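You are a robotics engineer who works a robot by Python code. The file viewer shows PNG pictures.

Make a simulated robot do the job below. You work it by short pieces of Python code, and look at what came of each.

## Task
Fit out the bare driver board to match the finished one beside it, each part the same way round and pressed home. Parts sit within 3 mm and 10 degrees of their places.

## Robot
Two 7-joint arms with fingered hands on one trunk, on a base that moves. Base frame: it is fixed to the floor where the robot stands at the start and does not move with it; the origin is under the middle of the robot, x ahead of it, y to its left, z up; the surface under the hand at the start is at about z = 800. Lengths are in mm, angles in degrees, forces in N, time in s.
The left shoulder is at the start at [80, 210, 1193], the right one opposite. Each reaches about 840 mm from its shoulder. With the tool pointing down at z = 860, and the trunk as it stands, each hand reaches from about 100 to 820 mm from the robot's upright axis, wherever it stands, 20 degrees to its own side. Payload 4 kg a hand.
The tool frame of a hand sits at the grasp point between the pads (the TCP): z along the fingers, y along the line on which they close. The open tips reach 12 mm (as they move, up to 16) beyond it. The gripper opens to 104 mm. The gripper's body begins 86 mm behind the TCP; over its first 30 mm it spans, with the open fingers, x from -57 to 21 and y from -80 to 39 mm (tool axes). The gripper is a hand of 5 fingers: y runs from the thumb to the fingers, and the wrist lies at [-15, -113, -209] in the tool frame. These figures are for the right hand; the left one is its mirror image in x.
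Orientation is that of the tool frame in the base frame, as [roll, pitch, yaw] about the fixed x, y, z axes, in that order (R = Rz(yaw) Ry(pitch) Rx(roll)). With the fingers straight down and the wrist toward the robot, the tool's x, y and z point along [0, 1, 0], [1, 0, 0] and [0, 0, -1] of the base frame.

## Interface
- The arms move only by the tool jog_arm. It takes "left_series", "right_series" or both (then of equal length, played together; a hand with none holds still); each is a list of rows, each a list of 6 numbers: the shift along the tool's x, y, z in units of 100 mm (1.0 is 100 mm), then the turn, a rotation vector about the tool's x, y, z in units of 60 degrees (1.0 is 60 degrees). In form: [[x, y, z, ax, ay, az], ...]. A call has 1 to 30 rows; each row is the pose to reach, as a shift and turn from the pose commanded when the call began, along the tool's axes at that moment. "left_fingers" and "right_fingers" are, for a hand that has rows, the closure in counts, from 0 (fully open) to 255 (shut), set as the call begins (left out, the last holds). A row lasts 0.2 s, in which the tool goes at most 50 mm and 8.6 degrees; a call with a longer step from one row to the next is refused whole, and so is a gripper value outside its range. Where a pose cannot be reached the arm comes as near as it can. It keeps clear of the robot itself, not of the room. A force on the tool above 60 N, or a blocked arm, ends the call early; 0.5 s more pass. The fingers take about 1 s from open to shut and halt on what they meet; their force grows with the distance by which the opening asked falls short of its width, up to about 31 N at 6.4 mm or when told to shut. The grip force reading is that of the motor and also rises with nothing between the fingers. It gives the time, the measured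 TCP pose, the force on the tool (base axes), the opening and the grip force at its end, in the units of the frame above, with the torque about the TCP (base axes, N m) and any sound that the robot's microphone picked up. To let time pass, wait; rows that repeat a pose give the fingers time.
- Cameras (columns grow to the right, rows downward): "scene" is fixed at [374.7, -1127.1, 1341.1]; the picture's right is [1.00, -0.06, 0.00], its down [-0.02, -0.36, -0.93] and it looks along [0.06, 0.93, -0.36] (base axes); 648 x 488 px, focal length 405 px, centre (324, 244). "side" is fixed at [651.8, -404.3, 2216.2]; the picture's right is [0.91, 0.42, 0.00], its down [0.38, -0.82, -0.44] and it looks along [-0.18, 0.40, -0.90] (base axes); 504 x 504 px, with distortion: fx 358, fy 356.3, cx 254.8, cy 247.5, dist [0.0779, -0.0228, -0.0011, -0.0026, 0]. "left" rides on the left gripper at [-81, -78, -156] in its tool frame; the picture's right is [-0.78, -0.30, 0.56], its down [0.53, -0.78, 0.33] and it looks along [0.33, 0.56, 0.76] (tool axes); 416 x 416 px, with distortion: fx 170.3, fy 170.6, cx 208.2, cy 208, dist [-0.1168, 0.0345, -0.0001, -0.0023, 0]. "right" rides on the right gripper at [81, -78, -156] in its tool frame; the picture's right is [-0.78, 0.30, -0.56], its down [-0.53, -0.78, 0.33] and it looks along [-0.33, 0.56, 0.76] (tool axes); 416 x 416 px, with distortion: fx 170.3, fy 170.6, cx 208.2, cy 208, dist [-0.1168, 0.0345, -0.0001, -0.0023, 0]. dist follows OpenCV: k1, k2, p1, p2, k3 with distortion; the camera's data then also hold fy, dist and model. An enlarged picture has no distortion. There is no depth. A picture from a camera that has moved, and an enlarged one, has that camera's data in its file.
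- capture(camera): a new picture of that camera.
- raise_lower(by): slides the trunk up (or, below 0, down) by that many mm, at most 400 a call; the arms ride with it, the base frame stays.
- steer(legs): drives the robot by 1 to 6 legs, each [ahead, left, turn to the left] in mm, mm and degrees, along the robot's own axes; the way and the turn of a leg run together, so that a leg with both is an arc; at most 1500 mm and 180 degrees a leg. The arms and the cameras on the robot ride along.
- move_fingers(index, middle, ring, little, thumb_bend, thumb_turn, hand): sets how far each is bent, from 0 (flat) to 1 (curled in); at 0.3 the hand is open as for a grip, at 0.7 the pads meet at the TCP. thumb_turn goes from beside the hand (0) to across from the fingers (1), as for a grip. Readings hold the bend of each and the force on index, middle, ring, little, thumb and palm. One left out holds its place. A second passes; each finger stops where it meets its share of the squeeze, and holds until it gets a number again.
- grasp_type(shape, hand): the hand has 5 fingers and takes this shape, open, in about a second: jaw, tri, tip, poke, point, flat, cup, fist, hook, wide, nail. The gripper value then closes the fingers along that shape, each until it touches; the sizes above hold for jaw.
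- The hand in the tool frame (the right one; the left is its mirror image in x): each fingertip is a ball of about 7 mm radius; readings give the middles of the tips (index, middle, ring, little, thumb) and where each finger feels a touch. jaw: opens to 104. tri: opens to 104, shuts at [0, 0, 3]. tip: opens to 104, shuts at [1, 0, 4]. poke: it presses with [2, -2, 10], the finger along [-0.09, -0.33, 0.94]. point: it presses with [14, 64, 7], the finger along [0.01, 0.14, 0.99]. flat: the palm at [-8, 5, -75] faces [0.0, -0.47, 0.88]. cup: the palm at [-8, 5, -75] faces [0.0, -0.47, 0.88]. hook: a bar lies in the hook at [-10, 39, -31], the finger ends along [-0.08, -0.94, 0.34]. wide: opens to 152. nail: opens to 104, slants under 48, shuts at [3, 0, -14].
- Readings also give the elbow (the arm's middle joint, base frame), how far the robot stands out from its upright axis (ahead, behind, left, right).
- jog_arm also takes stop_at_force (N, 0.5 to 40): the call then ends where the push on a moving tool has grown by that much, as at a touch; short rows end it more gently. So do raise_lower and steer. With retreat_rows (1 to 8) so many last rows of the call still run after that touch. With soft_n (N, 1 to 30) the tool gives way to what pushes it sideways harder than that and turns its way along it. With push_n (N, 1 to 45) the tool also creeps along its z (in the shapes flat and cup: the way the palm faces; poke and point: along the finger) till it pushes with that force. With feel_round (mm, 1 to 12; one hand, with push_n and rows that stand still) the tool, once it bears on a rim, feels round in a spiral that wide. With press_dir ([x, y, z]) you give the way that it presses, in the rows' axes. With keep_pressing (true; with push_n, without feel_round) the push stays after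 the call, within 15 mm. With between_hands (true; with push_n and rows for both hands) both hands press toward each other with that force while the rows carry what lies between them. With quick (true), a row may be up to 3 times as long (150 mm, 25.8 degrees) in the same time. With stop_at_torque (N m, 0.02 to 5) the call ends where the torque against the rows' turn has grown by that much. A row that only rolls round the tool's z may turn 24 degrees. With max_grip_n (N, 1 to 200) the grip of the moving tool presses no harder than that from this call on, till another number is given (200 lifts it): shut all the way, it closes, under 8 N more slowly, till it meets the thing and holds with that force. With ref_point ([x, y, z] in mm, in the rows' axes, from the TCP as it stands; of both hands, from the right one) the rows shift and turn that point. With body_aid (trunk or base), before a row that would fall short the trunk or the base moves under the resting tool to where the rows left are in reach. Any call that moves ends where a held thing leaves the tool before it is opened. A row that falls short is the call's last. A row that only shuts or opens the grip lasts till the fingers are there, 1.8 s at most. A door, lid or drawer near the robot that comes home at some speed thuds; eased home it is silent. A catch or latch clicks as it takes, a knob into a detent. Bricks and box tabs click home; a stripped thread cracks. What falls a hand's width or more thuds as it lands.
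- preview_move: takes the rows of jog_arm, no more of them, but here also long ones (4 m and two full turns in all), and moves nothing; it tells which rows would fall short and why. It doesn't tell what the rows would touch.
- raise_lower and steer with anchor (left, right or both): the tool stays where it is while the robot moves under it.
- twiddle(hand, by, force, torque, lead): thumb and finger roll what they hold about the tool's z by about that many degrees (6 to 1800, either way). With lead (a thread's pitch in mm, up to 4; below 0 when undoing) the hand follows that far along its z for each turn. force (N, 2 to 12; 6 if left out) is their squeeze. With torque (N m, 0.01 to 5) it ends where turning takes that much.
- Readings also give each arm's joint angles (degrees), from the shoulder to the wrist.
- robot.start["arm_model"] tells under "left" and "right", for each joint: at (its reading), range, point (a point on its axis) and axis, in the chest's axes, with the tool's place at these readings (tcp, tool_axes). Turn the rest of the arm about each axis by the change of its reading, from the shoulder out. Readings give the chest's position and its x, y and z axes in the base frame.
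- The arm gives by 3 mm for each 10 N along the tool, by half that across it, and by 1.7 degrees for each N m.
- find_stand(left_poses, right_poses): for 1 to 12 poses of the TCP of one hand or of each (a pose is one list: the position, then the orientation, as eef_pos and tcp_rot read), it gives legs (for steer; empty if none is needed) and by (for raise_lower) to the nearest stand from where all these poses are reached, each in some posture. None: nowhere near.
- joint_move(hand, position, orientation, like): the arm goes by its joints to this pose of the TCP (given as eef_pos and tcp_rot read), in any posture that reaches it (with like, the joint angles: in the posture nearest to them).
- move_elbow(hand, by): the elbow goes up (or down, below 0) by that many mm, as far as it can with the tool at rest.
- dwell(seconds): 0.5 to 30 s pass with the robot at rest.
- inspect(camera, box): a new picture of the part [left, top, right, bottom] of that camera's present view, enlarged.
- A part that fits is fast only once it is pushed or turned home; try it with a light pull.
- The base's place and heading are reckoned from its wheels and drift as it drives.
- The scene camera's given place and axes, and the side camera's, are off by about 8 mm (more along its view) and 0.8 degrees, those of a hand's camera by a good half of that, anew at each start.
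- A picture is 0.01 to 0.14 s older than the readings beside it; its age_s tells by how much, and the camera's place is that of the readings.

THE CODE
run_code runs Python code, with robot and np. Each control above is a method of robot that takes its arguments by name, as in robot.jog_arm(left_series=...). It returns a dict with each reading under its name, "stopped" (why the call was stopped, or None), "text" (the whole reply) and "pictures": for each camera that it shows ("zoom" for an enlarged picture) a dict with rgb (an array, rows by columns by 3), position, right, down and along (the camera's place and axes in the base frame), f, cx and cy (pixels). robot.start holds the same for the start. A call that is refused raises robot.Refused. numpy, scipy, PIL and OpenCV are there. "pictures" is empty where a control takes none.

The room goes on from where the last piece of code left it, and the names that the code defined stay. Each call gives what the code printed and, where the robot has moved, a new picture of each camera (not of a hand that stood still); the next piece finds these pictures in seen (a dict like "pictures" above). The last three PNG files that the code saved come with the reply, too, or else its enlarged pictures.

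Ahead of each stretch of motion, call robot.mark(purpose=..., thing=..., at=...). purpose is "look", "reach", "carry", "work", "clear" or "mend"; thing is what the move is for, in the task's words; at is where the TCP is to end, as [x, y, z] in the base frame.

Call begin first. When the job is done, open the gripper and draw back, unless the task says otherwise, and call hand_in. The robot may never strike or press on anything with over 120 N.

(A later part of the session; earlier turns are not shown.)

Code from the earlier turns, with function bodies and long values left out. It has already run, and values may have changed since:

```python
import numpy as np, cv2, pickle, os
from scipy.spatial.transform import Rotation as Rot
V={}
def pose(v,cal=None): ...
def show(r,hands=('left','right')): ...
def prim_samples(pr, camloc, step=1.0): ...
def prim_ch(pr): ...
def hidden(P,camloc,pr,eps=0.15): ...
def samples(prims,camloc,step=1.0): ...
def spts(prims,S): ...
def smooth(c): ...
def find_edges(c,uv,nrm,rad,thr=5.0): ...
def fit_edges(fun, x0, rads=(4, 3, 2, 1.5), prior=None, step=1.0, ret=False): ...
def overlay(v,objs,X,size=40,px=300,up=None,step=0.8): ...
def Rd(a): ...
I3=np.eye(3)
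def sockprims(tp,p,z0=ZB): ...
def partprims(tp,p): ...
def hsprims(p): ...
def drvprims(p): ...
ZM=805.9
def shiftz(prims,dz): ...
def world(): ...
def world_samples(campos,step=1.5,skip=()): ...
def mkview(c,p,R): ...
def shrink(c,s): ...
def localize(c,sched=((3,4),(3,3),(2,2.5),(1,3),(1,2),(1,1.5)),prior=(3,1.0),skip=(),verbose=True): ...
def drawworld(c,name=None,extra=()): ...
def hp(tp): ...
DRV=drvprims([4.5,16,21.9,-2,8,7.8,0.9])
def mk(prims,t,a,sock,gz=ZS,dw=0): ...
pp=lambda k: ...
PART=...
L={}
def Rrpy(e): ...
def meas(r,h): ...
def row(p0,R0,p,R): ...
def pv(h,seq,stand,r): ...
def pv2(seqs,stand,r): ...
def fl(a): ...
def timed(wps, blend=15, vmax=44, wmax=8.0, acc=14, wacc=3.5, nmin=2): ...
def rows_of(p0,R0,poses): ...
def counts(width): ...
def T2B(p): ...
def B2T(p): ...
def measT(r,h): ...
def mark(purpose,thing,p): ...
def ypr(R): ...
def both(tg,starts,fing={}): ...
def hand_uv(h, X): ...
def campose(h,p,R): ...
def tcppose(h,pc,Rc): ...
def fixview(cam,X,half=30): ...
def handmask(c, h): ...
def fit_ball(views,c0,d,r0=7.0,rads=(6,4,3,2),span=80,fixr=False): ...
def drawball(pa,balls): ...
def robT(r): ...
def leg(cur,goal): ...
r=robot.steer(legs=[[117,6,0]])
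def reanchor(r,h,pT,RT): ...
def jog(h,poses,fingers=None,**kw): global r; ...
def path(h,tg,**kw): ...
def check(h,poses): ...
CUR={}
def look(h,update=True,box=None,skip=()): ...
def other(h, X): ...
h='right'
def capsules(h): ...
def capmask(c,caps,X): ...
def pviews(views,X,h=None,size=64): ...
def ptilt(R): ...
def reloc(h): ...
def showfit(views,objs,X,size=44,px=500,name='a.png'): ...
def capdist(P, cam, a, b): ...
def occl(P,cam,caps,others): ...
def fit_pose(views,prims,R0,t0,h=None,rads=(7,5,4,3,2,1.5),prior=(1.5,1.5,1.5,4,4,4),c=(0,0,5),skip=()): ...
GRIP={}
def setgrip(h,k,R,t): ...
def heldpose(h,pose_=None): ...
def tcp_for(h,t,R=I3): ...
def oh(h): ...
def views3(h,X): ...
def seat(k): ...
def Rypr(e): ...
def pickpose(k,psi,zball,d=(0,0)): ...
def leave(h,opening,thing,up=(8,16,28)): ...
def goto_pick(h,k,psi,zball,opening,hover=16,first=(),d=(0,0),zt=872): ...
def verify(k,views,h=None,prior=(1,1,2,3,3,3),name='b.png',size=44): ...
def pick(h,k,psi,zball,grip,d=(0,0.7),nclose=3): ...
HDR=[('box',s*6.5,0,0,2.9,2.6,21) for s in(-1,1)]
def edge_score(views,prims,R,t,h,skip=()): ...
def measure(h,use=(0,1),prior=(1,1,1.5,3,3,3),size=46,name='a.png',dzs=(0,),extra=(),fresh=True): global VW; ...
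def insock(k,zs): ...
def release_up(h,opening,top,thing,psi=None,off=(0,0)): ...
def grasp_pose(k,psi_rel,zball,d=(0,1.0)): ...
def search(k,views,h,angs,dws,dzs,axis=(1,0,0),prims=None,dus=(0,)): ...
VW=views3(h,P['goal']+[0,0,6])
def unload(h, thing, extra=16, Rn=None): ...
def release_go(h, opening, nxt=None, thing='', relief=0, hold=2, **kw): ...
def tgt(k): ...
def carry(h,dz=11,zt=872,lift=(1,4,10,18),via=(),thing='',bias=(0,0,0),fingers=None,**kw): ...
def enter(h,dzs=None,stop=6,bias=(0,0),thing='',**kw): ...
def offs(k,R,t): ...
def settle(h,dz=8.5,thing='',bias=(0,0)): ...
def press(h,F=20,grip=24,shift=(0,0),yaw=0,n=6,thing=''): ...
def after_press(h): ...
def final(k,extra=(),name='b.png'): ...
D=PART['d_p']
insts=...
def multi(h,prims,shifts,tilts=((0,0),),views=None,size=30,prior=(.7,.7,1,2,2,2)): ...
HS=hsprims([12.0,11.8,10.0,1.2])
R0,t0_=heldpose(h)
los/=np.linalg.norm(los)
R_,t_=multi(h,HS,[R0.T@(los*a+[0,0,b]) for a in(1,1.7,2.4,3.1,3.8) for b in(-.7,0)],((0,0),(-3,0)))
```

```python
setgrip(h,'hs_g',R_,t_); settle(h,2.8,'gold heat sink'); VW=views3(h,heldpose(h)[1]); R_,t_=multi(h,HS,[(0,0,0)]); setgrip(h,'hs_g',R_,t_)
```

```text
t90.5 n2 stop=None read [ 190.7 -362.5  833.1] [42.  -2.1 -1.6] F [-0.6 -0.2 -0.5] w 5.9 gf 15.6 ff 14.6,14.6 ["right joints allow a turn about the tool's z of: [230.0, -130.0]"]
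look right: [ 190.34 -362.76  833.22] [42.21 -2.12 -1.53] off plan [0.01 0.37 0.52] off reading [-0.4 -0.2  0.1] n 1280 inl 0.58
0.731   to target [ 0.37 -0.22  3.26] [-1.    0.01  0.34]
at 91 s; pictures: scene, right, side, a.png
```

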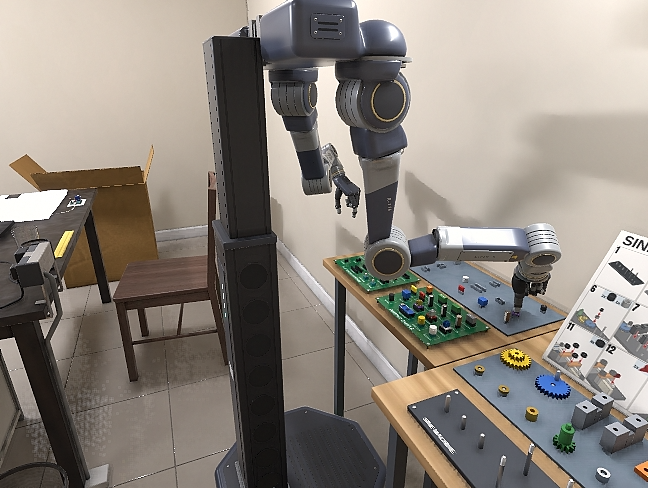

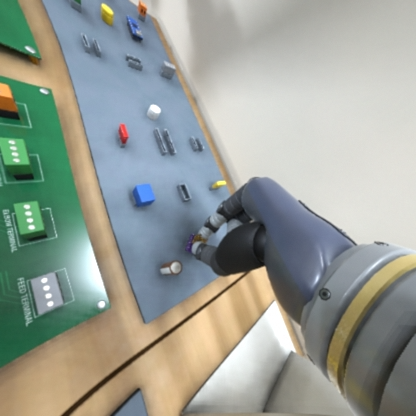

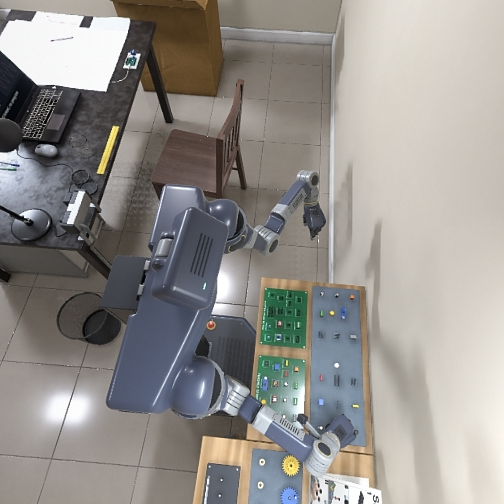

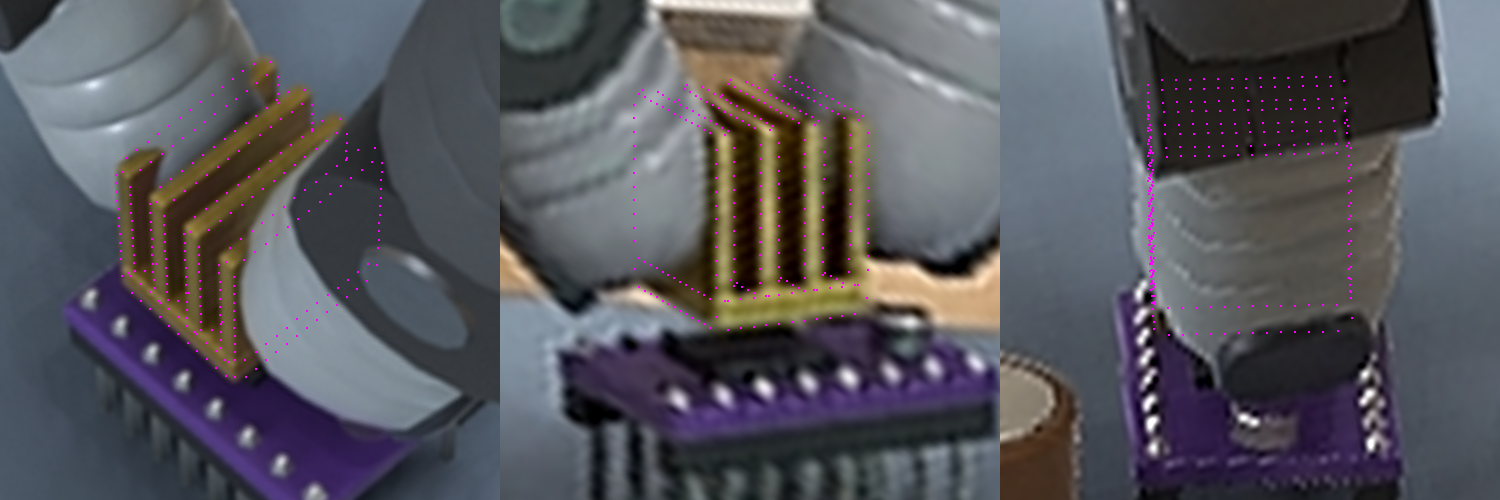

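```python
enter(h,dzs=[2,0.8,-0.4,-1.5,-2.5],stop=7,thing='gold heat sink'); VW=views3(h,heldpose(h)[1]); R_,t_=multi(h,HS,[(0,0,0),(0,0,.7)],size=40); setgrip(h,'hs_g',R_,t_)
Rd_,td_=verify('d_p',VW,h,name=None)
```

```text
t91.7 n5 stop=None read [ 191.7 -362.8  831. ] [42.9 -2.3 -1.1] F [-0.9 -0.5  3.8] w 6.0 gf 15.2 ff 15.5,15.9 ["right joints allow a turn about the tool's z of: [230.0, -120.0]", 'heard: snap']
look right: [ 190.79 -363.15  829.84] [43.04 -2.3  -0.98] off plan [0.3  0.05 2.39] off reading [-0.9 -0.3 -1.2] n 1266 inl 0.57
0.735   to target [-0.51 -0.38  0.33] [ 1.46 -0.01 -0.38]
0.735   to target [-0.5  -0.37  0.31] [ 1.51  0.07 -0.43]
d_p: moved [ 0.58 -0.26 -0.27] yaw,tilt [131.03   0.61   1.13] inl 0.64 sd [0.05 0.04 0.05 0.45 0.47 0.31]
at 92 s; pictures: scene, right, side, a.png
```

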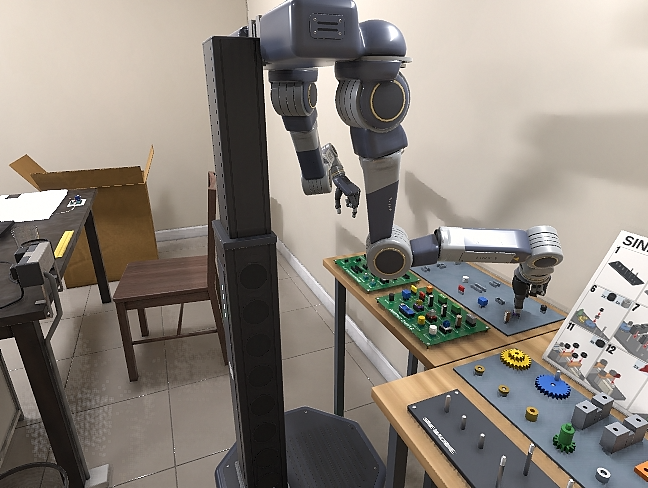

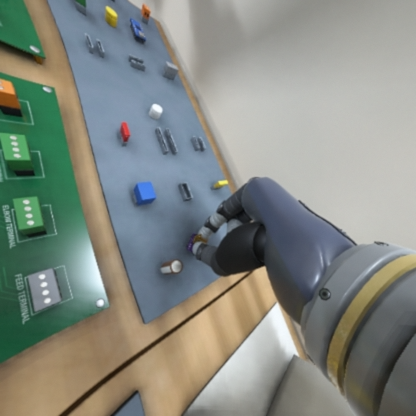

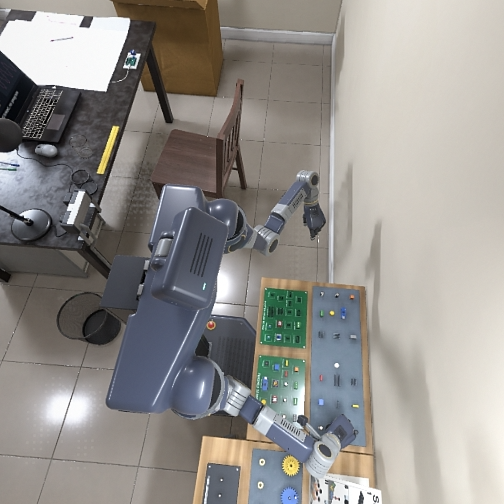

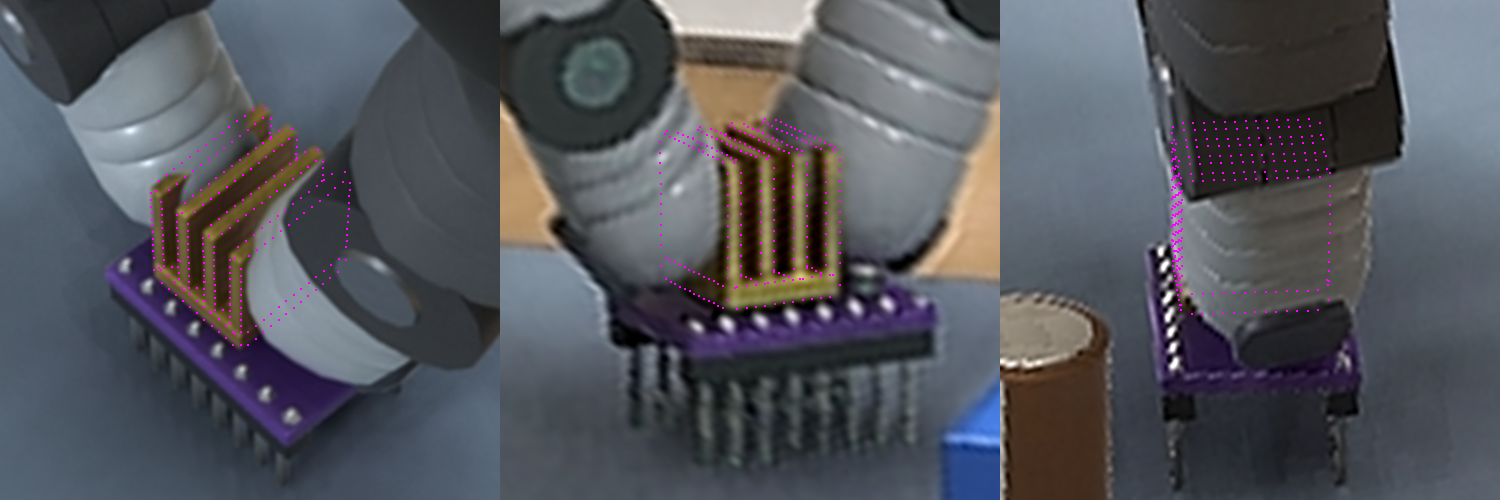

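```python
HSOCC=[('box',0,-2,5.4,17.4,11.8,10,'occ')]
D['full']=[DRV[0],DRV[2]]+HDR+HSOCC; D['state']='held'; PART['hs_g']['state']='held'
setgrip(h,'d_p',Rd(131.4),td_+[0,0,0.15])
carry(h,dz=14,zt=884,lift=(3,8,17),thing='purple shoulder driver'); show(r,('right',)); R_,t_=measure(h,use=(0,1,2),size=50,dzs=(0,1,-1))
```

```text
t97.3 n25 stop=None read [-17.8  17.1 854.1] [-88.4  -2.2  -0.9] F [-0.6 -0.2  0.4] w 6.0 gf 15.7 ff 14.6,14.6 ["right joints allow a turn about the tool's z of: [30.0, -10.0]"]
look right: [-17.09  18.71 853.26] [-88.37  -2.2   -1.03] off plan [3.   1.45 1.6 ] off reading [ 0.8  1.6 -0.8] n 2986 inl 0.63
t 97.3 stopped None
right pos [578.4, -12.9, 854.1] rot [177.8, 0.9, 20.2] F [-0.5, -0.4, 0.4] T [-0.04, 0.01, 0.01] w 6.0 gf 15.7
   tips [[2.0, 8.1, 3.7], [-7.5, -2.4, -58.9], [-25.6, -4.6, -65.6], [-36.9, -6.0, -70.2], [0.7, -11.3, 2.3]] ff [14.6, 0.0, 0.1, 0.0, 14.6, 0.1] bend [0.69, 1.0, 1.0, 1.0, 0.67, 1.0]
   q [-83.7, 49.9, 47.8, 36.1, -57.2, -110.2, 143.7] elbow [439.6, -190.2, 1105.7] chest [359.4, -225.7, 1312.4]
d_p: off goal [ 3.39  1.27 14.66] yaw,tilt [ 1.04  0.63 -0.2 ] score 0.75 inl 0.71 in tool [ 2.88 -3.18 17.94] change [0.42 0.18 0.95]
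at 97 s; pictures: scene, right, side, a.png
```

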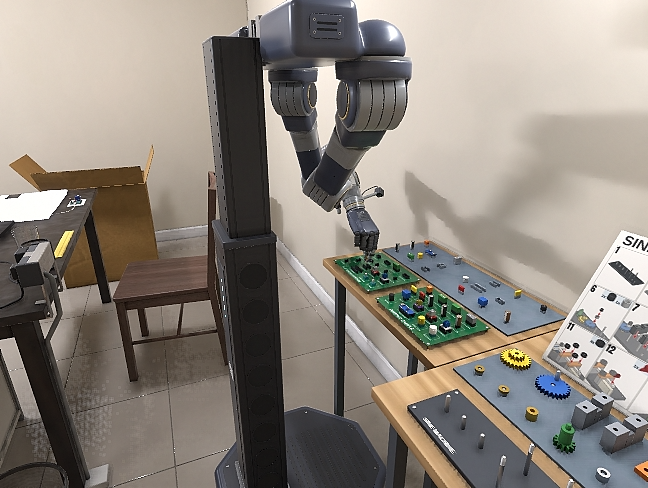

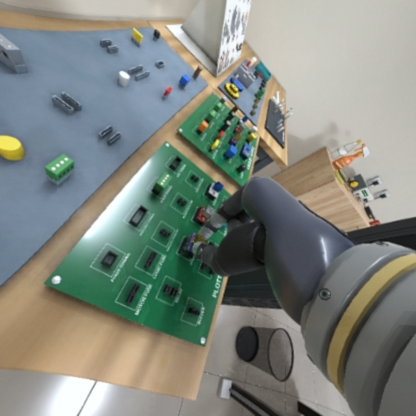

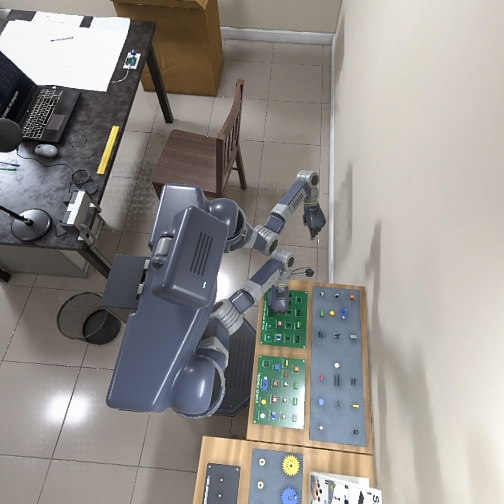

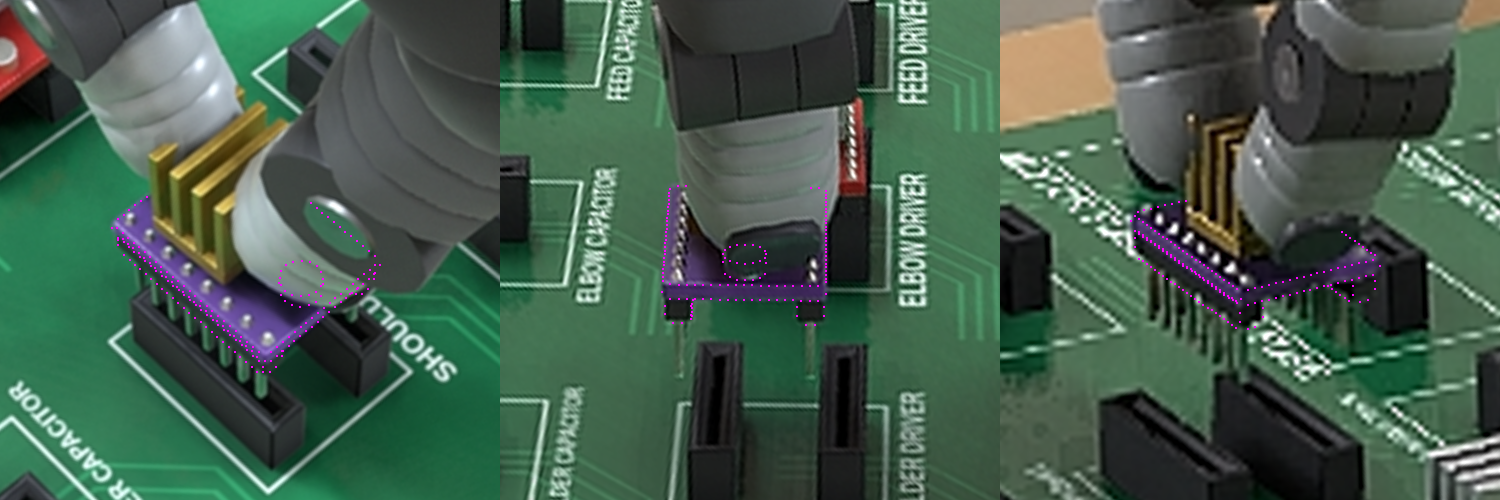

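```python
settle(h,8.8,'purple shoulder driver'); R_,t_=measure(h,use=(0,1,2))
```

```text
t98.1 n2 stop=None read [-21.4  14.6 847.4] [-89.4  -2.8  -1.3] F [-0.   0.5  0.2] w 6.0 gf 15.5 ff 14.6,14.6 ["right joints allow a turn about the tool's z of: [30.0, -10.0]"]
look right: [-20.26  17.47 847.43] [-89.35  -2.68  -1.31] off plan [ 0.2  -0.22 -0.01] off reading [1.2 2.9 0. ] n 2981 inl 0.64
d_p: off goal [ 0.23 -0.15  8.85] yaw,tilt [ 0.1   0.05 -0.05] score 0.73 inl 0.64 in tool [ 2.93 -3.19 17.89] change [ 0.05 -0.01 -0.05]
at 98 s; pictures: scene, right, side, a.png
```

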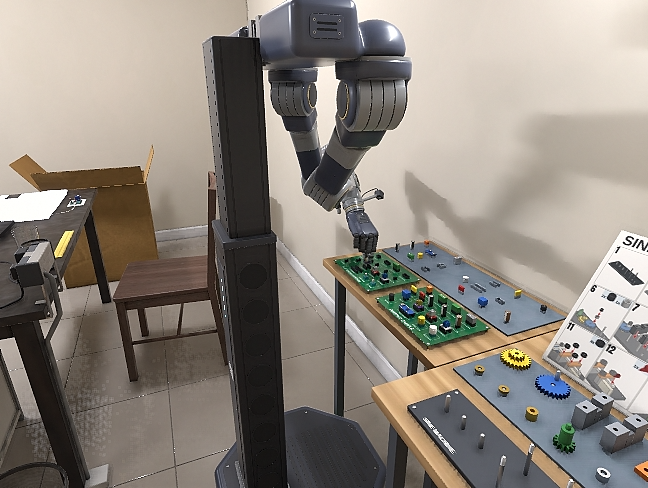

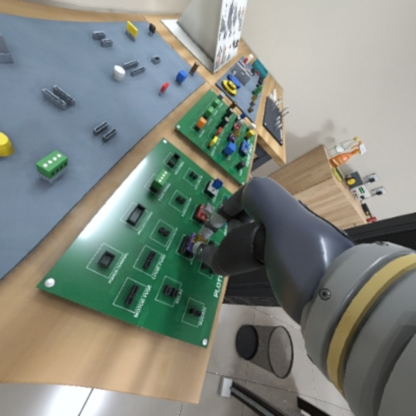

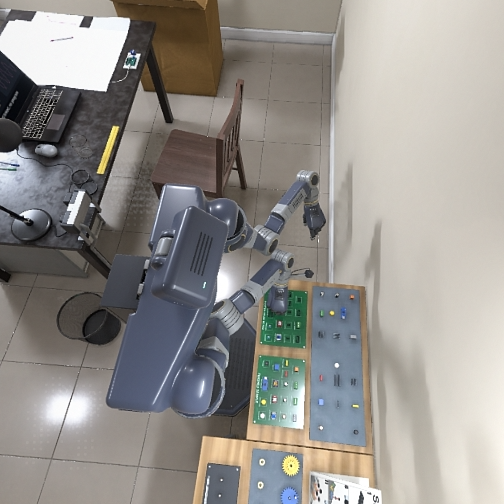

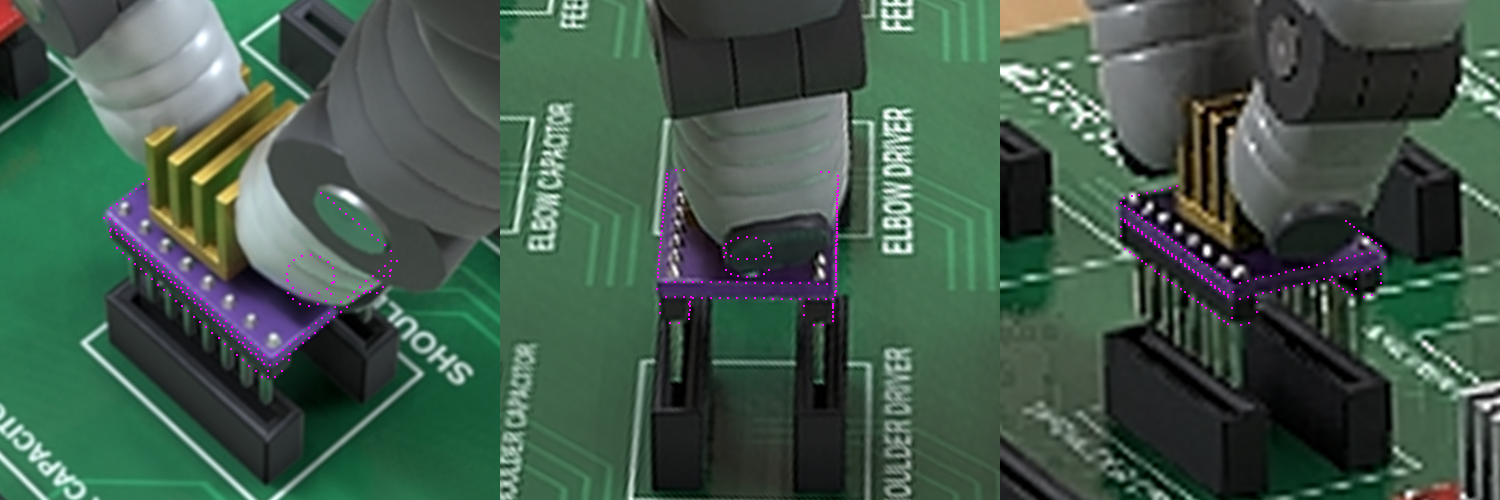

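```python
enter(h,dzs=[7.5,6,4.5,3.5],thing='purple shoulder driver'); R_,t_=measure(h,use=(0,1,2),extra=insock('d_p',(4,5,6)))
```

```text
t99.3 n4 stop=None read [-20.6  16.8 843.3] [-89.5  -2.7  -1.2] F [-0.7 -0.7  3.8] w 6.0 gf 15.7 ff 15.8,15.0 ["right joints allow a turn about the tool's z of: [30.0, -10.0]"]
look right: [-20.04  18.28 843.83] [-89.39  -2.7   -1.25] off plan [0.44 0.64 1.75] off reading [0.5 1.4 0.5] n 2818 inl 0.64
d_p: off goal [0.16 0.44 5.76] yaw,tilt [ 0.67 -0.37  0.55] score 0.73 inl 0.67 in tool [ 2.6  -2.97 17.4 ] change [-0.33  0.23 -0.49]
at 99 s; pictures: scene, right, side, a.png
```

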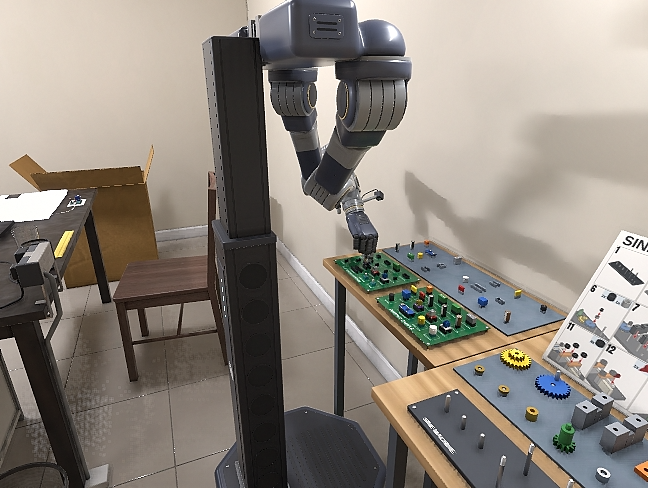

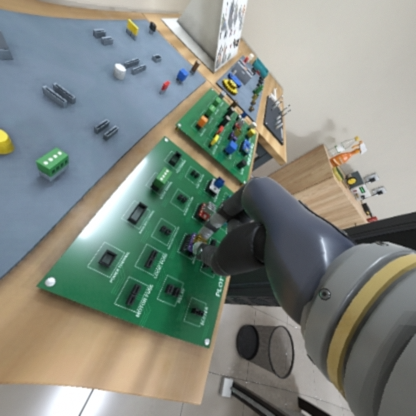

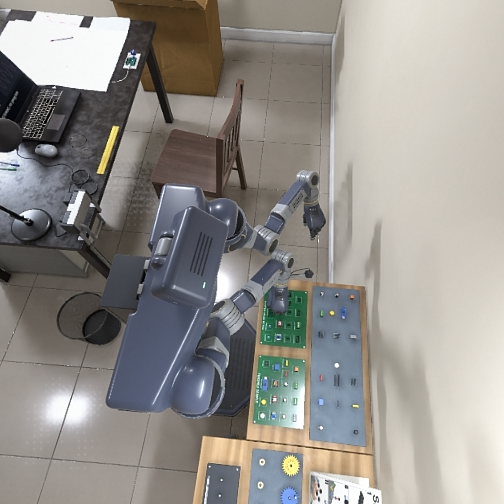

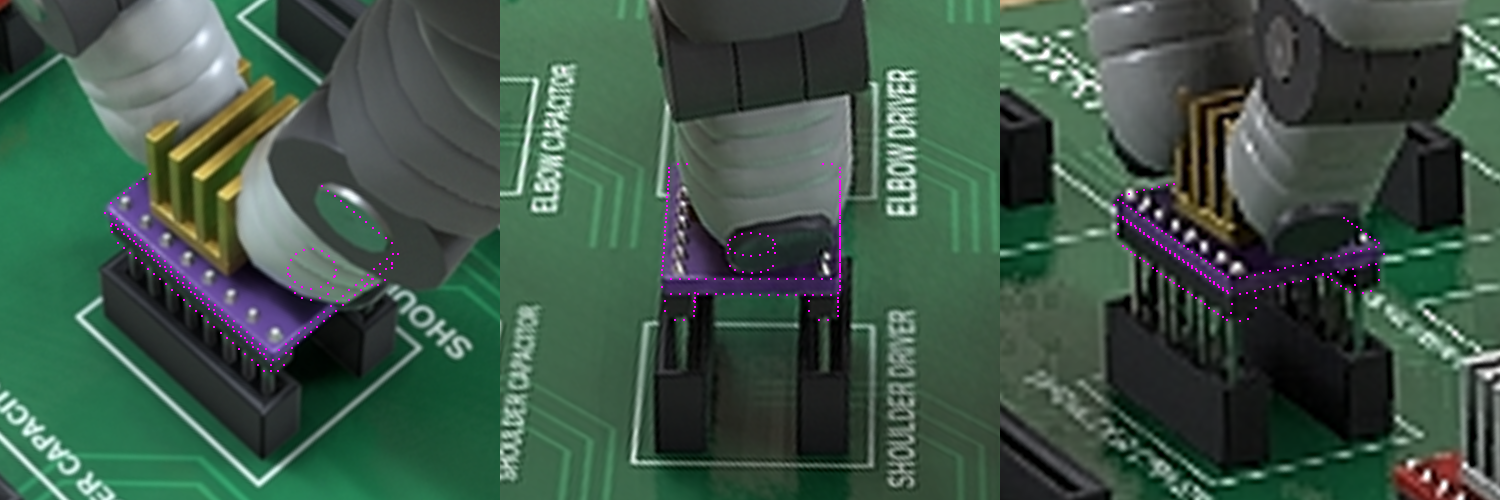

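```python
press(h,20,24,(0,-1.0),0,n=7,thing='purple shoulder driver'); R_,t_=measure(h,use=(0,1,2),extra=insock('d_p',(-.5,1.5,3)))
```

```text
t101.0 n7 stop=None read [-21.2  17.1 837.4] [-89.6  -2.9  -1.1] F [-2.2 -1.7 18.8] w 5.2 gf 24.0 ff 26.7,28.7 ["right joints allow a turn about the tool's z of: [20.0, 0.0]", 'heard: snap']
look right: [-19.15  18.88 836.  ] [-89.46  -2.64  -1.01] off plan [ 1.32  2.24 -6.09] off reading [ 2.1  1.8 -1.4] n 2535 inl 0.64
d_p: off goal [-0.    0.08 -0.76] yaw,tilt [-0.76  0.08  0.81] score 0.80 inl 0.80 in tool [ 1.45 -1.94 16.16] change [-1.15  1.03 -1.23]
at 101 s; pictures: scene, right, side, a.png
```

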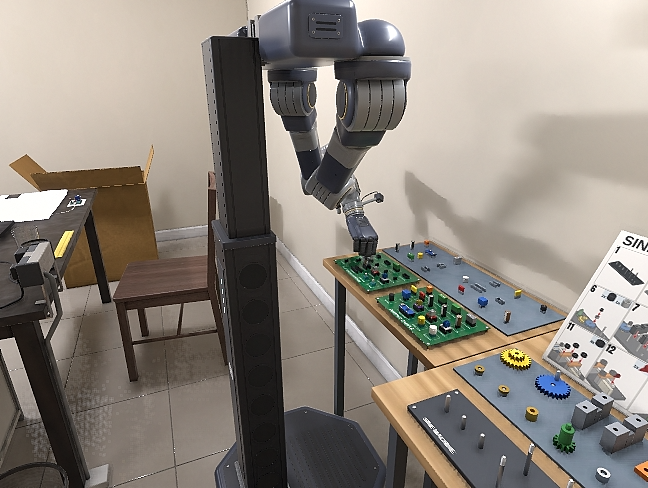

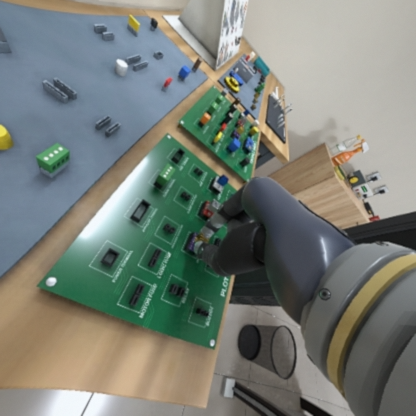

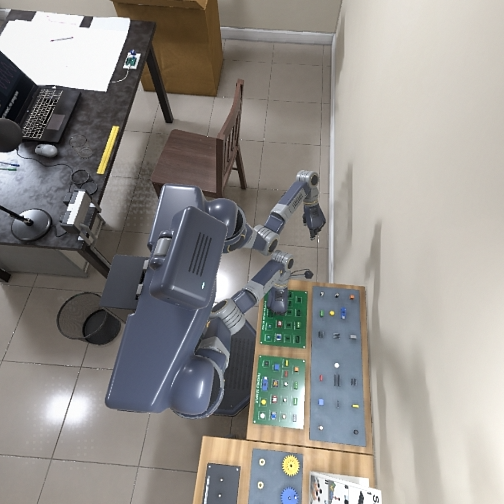

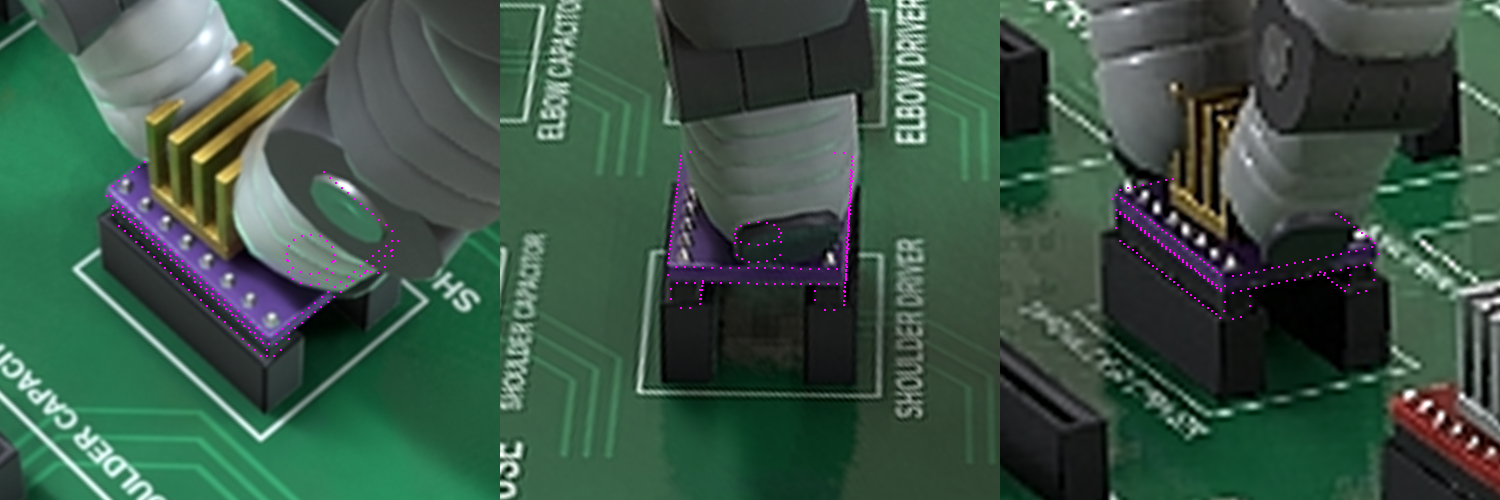

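```python
for k in('d_p','hs_g'): seat(k); PART[k].pop('tgt',None); PART[k].pop('tgtR',None)
rel=after_press(h); release_go(h,20,('fuse_r',0,8.3),'red logic fuse',relief=rel,hold=3,hover=17,zt=876)
vs=final('d_p',('hs_g',))
verify('fuse_r',[CUR[h],vs[0]],h,name='a.png',size=50,prior=(1,1,.3,1,1,3));
```

```text
t106.0 n22 stop=None read [ 143.1 -218.   843.9] [-0.2 -0.3 -0.2] F [ 0.2  0.  -0.4] w 19.9 gf 0.1 ff 0.1,0.0 ["right joints allow a turn about the tool's z of: [170.0, -170.0]"]
look right: [ 142.49 -216.51  843.69] [-0.3  -0.2  -0.07] off plan [-2.51 -1.51  0.69] off reading [-0.6  1.5 -0.2] n 1314 inl 0.64
d_p: moved [-0.07  0.04 -0.31] yaw,tilt [-0.88 -1.08 -0.08] inl 0.90 sd [0.03 0.09 0.09 0.55 0.61 0.25]
hs_g: moved [-0.16  0.08 -0.07] yaw,tilt [ 0.5  -0.3  -0.06] inl 0.82 sd [0.03 0.06 0.04 0.44 0.31 0.35]
fuse_r: moved [-0.02  0.2  -0.23] yaw,tilt [-0.26 -0.38 -1.16] inl 0.78 sd [0.07 0.08 0.1  0.42 0.52 0.27]
at 106 s; pictures: scene, right, side, b.png, a.png
```

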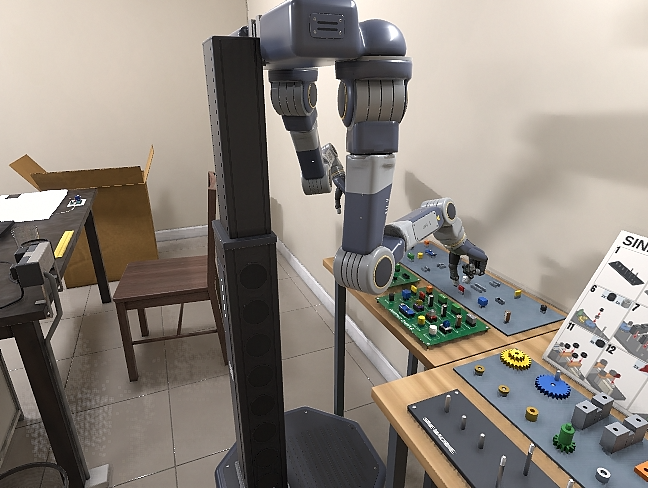

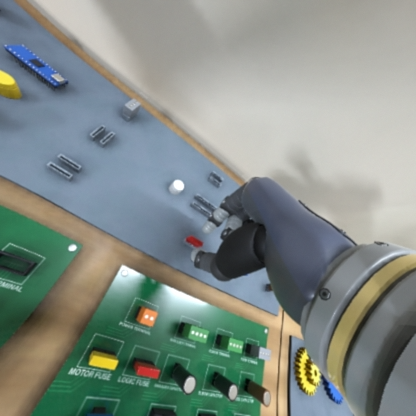

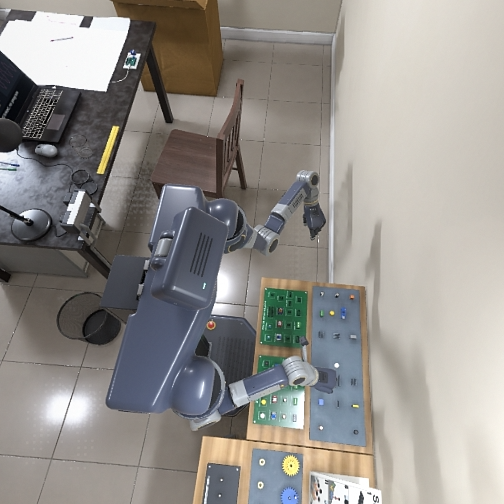

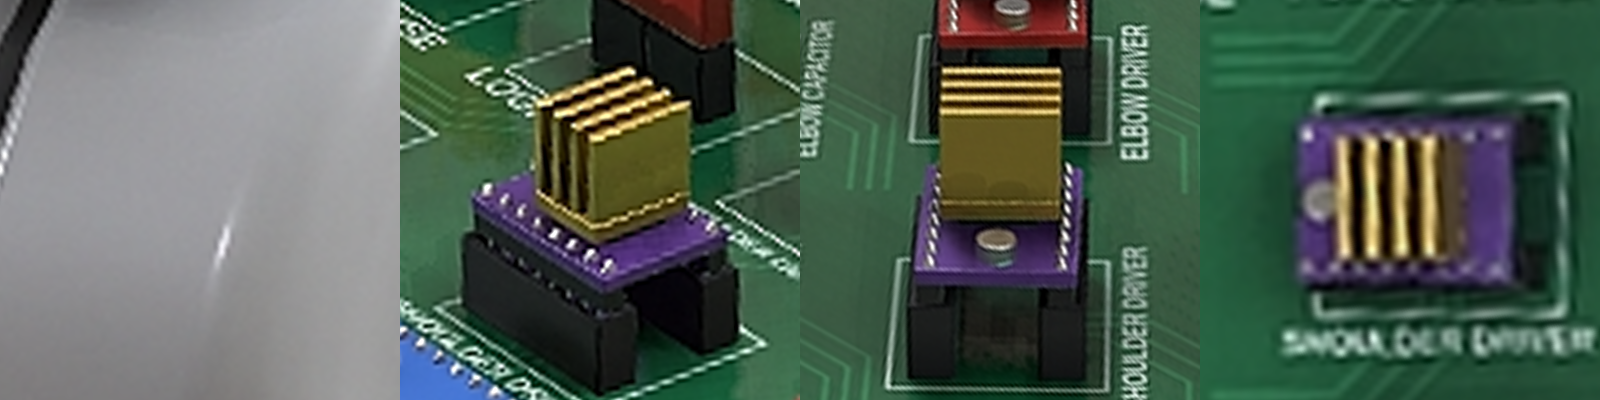

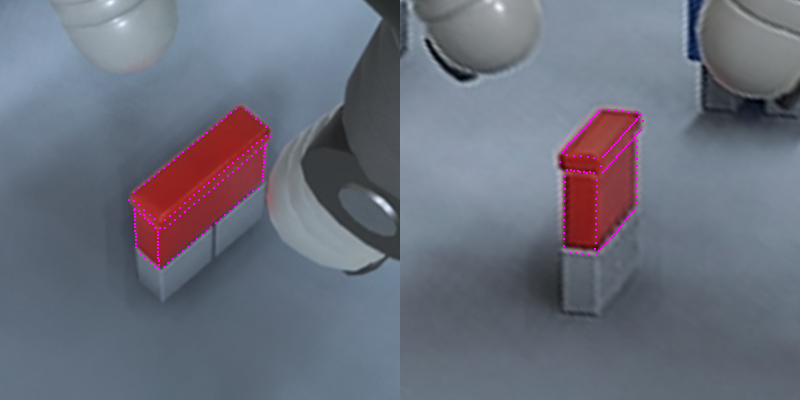

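```python
FUSE=partprims('fuse',[12.9,4.3,18.4,5.5,18.9])
for k in('fuse_r','fuse_y'): PART[k]['prims']=FUSE; PART[k]['full']=FUSE+[('box',0,s*4.83,-7,0,0.8,4.6) for s in(-1,1)]
mark('reach','red logic fuse',pickpose('fuse_r',0,8.0)[0])
pick(h,'fuse_r',0,8.0,16,d=(-0.3,1.0),nclose=4); R_,t_=measure(h,use=(0,1,2),size=40)
```

```text
t107.1 n4 stop=None read [ 146.  -214.3  827.3] [ 0.3  0.4 -0.1] F [-0.  -0.1  0.1] w 19.9 gf 0.3 ff 0.1,0.0 ["right joints allow a turn about the tool's z of: [170.0, -190.0]"]
look right: [ 145.48 -214.75  826.89] [0.19 0.35 0.03] off plan [-0.52  0.55  1.19] off reading [-0.6 -0.5 -0.4] n 1134 inl 0.63
t108.4 n4 stop=None read [ 147.1 -215.   825.5] [ 0.2 -0.3  0.1] F [-1.2 -1.4 -0.7] w 0.2 gf 16.0 ff 12.1,13.0 ["right joints allow a turn about the tool's z of: [170.0, -190.0]"]
look right: [ 147.47 -215.04  825.29] [ 0.18 -0.26  0.23] off plan [ 1.47  0.26 -0.41] off reading [ 0.4 -0.1 -0.2] n 1092 inl 0.62
[2.4, 3.9, 4.4] [0.6, -8.8, 2.7]
fuse_r: off goal [ 127.19 -271.05   -6.02] yaw,tilt [ 5.31 -1.47  0.35] score 0.65 inl 0.69 in tool [-0.05 -2.33 10.79] change [-0.05  0.19 -0.18]
at 108 s; pictures: scene, right, side, a.png
```

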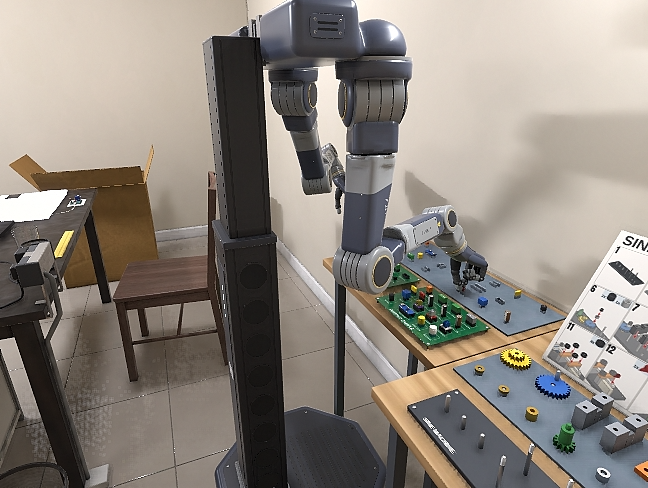

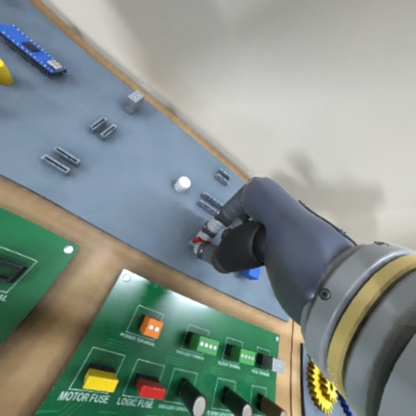

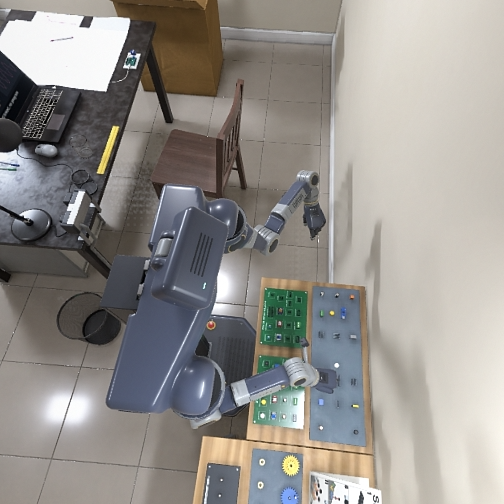

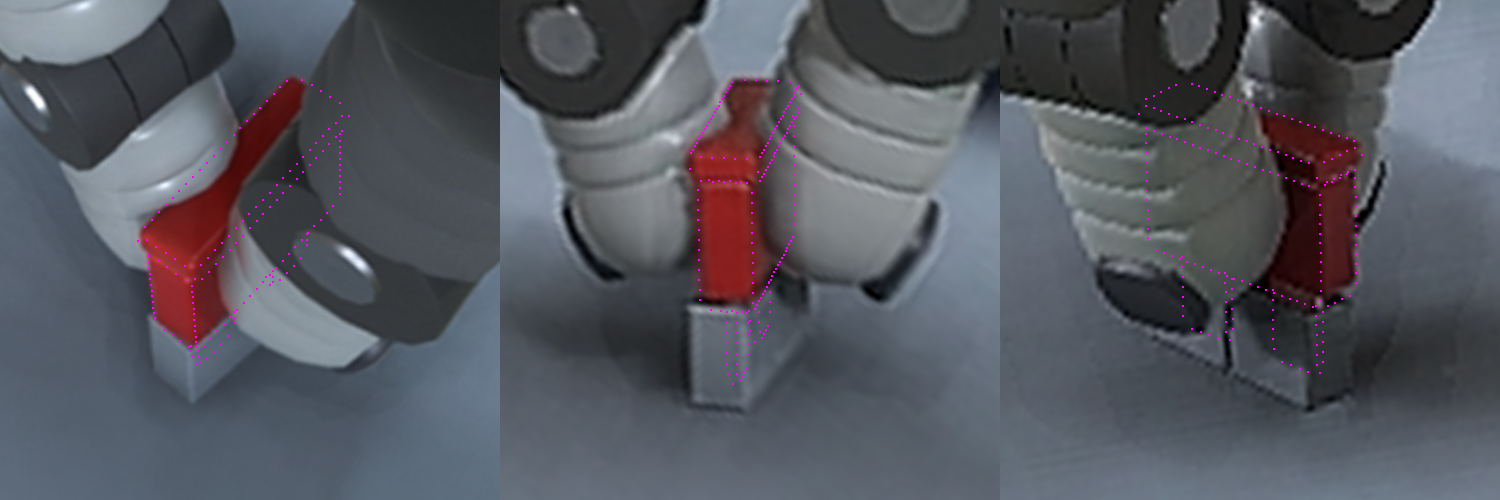

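```python
carry(h,dz=12.5,zt=872,thing='red logic fuse',bias=(-1,-1.5,0)); print(r['right_fingertips'])
R0,t0_=heldpose(h); R_,t_=measure(h,use=(0,1),size=44,extra=[(Rd(a)@R0,t0_) for a in(4,8)])
```

```text
t111.9 n15 stop=None read [ 20.4  53.8 843.6] [-5.1 -0.8  1.9] F [-0.7  0.5  0.6] w 0.2 gf 16.0 ff 17.6,17.6 ["right joints allow a turn about the tool's z of: [30.0, -200.0]"]
look right: [ 21.1   54.93 842.98] [-5.09 -0.74  1.76] off plan [ 1.93  0.9  -0.83] off reading [ 0.7  1.1 -0.6] n 1544 inl 0.62
[[2.6, 5.3, 4.2], [-9.2, -1.4, -57.4], [-24.7, -5.0, -66.1], [-36.6, -5.9, -70.6], [0.7, -7.9, 3.1]]
fuse_r: off goal [ 2.14 -0.08 11.39] yaw,tilt [3.2  2.63 2.03] score 0.64 inl 0.67 in tool [ 0.56 -1.19 11.1 ] change [0.61 1.13 0.3 ]
at 112 s; pictures: scene, right, side, a.png
```

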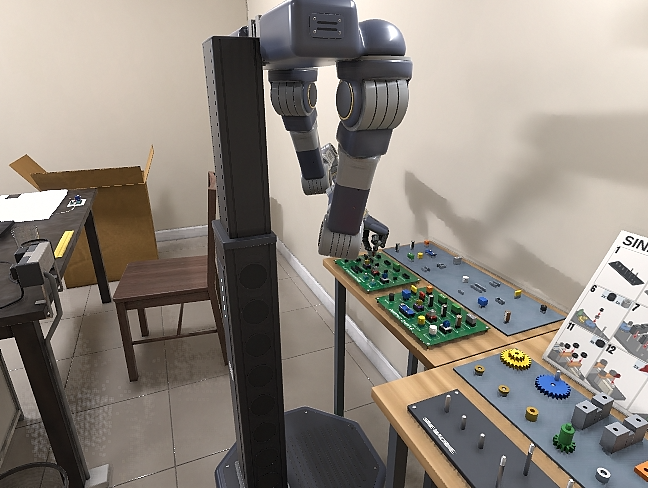

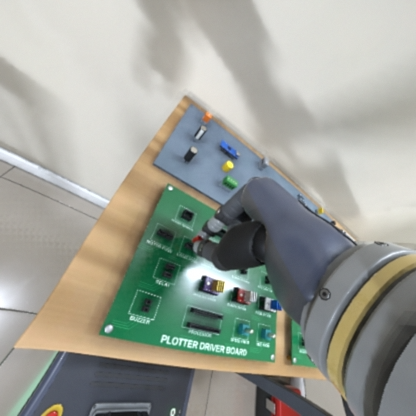

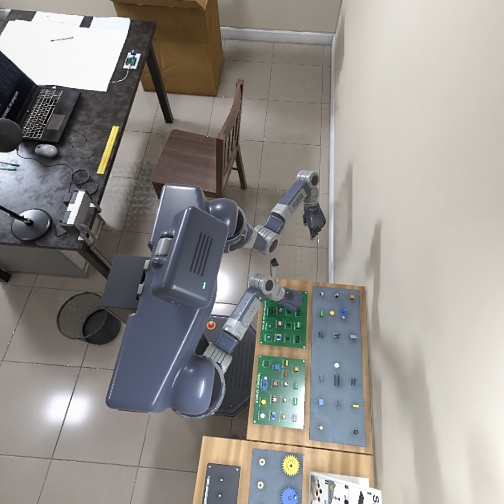

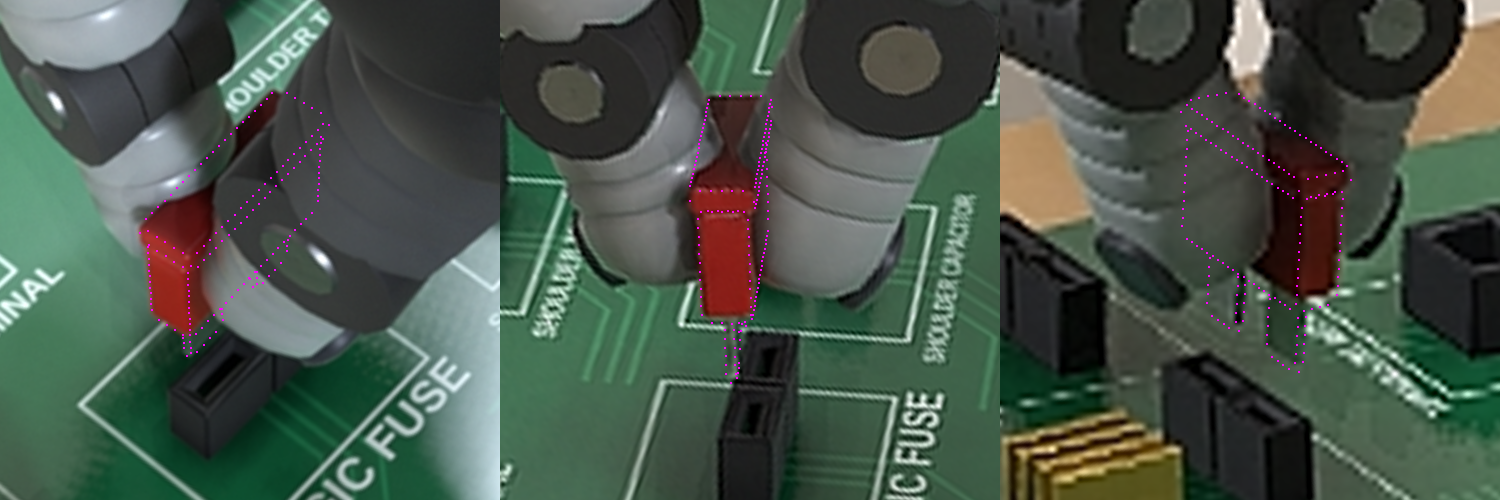

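```python
R_,t_=measure(h,use=(0,1,2),fresh=False)
settle(h,8.7,'red logic fuse'); R_,t_=measure(h,use=(0,1,2))
```

```text
fuse_r: off goal [ 2.18  0.06 11.62] yaw,tilt [4.02 2.7  2.01] score 0.63 inl 0.61 in tool [ 0.7  -1.16 10.87] change [ 0.14  0.04 -0.23]
t112.7 n2 stop=None read [ 17.4  54.1 839. ] [-8.9 -3.2 -0.7] F [-0.   1.2  0.5] w 0.2 gf 15.9 ff 17.4,17.3 ["right joints allow a turn about the tool's z of: [20.0, -200.0]"]
look right: [ 19.23  55.12 839.44] [-8.91 -3.12 -0.67] off plan [ 0.73 -0.23 -0.68] off reading [1.8 1.1 0.4] n 1551 inl 0.60
fuse_r: off goal [ 0.64 -0.06  8.2 ] yaw,tilt [-2.2  -0.37 -0.06] score 0.60 inl 0.59 in tool [ 0.84 -1.3  10.67] change [ 0.13 -0.14 -0.2 ]
at 113 s; pictures: scene, right, side, a.png
```

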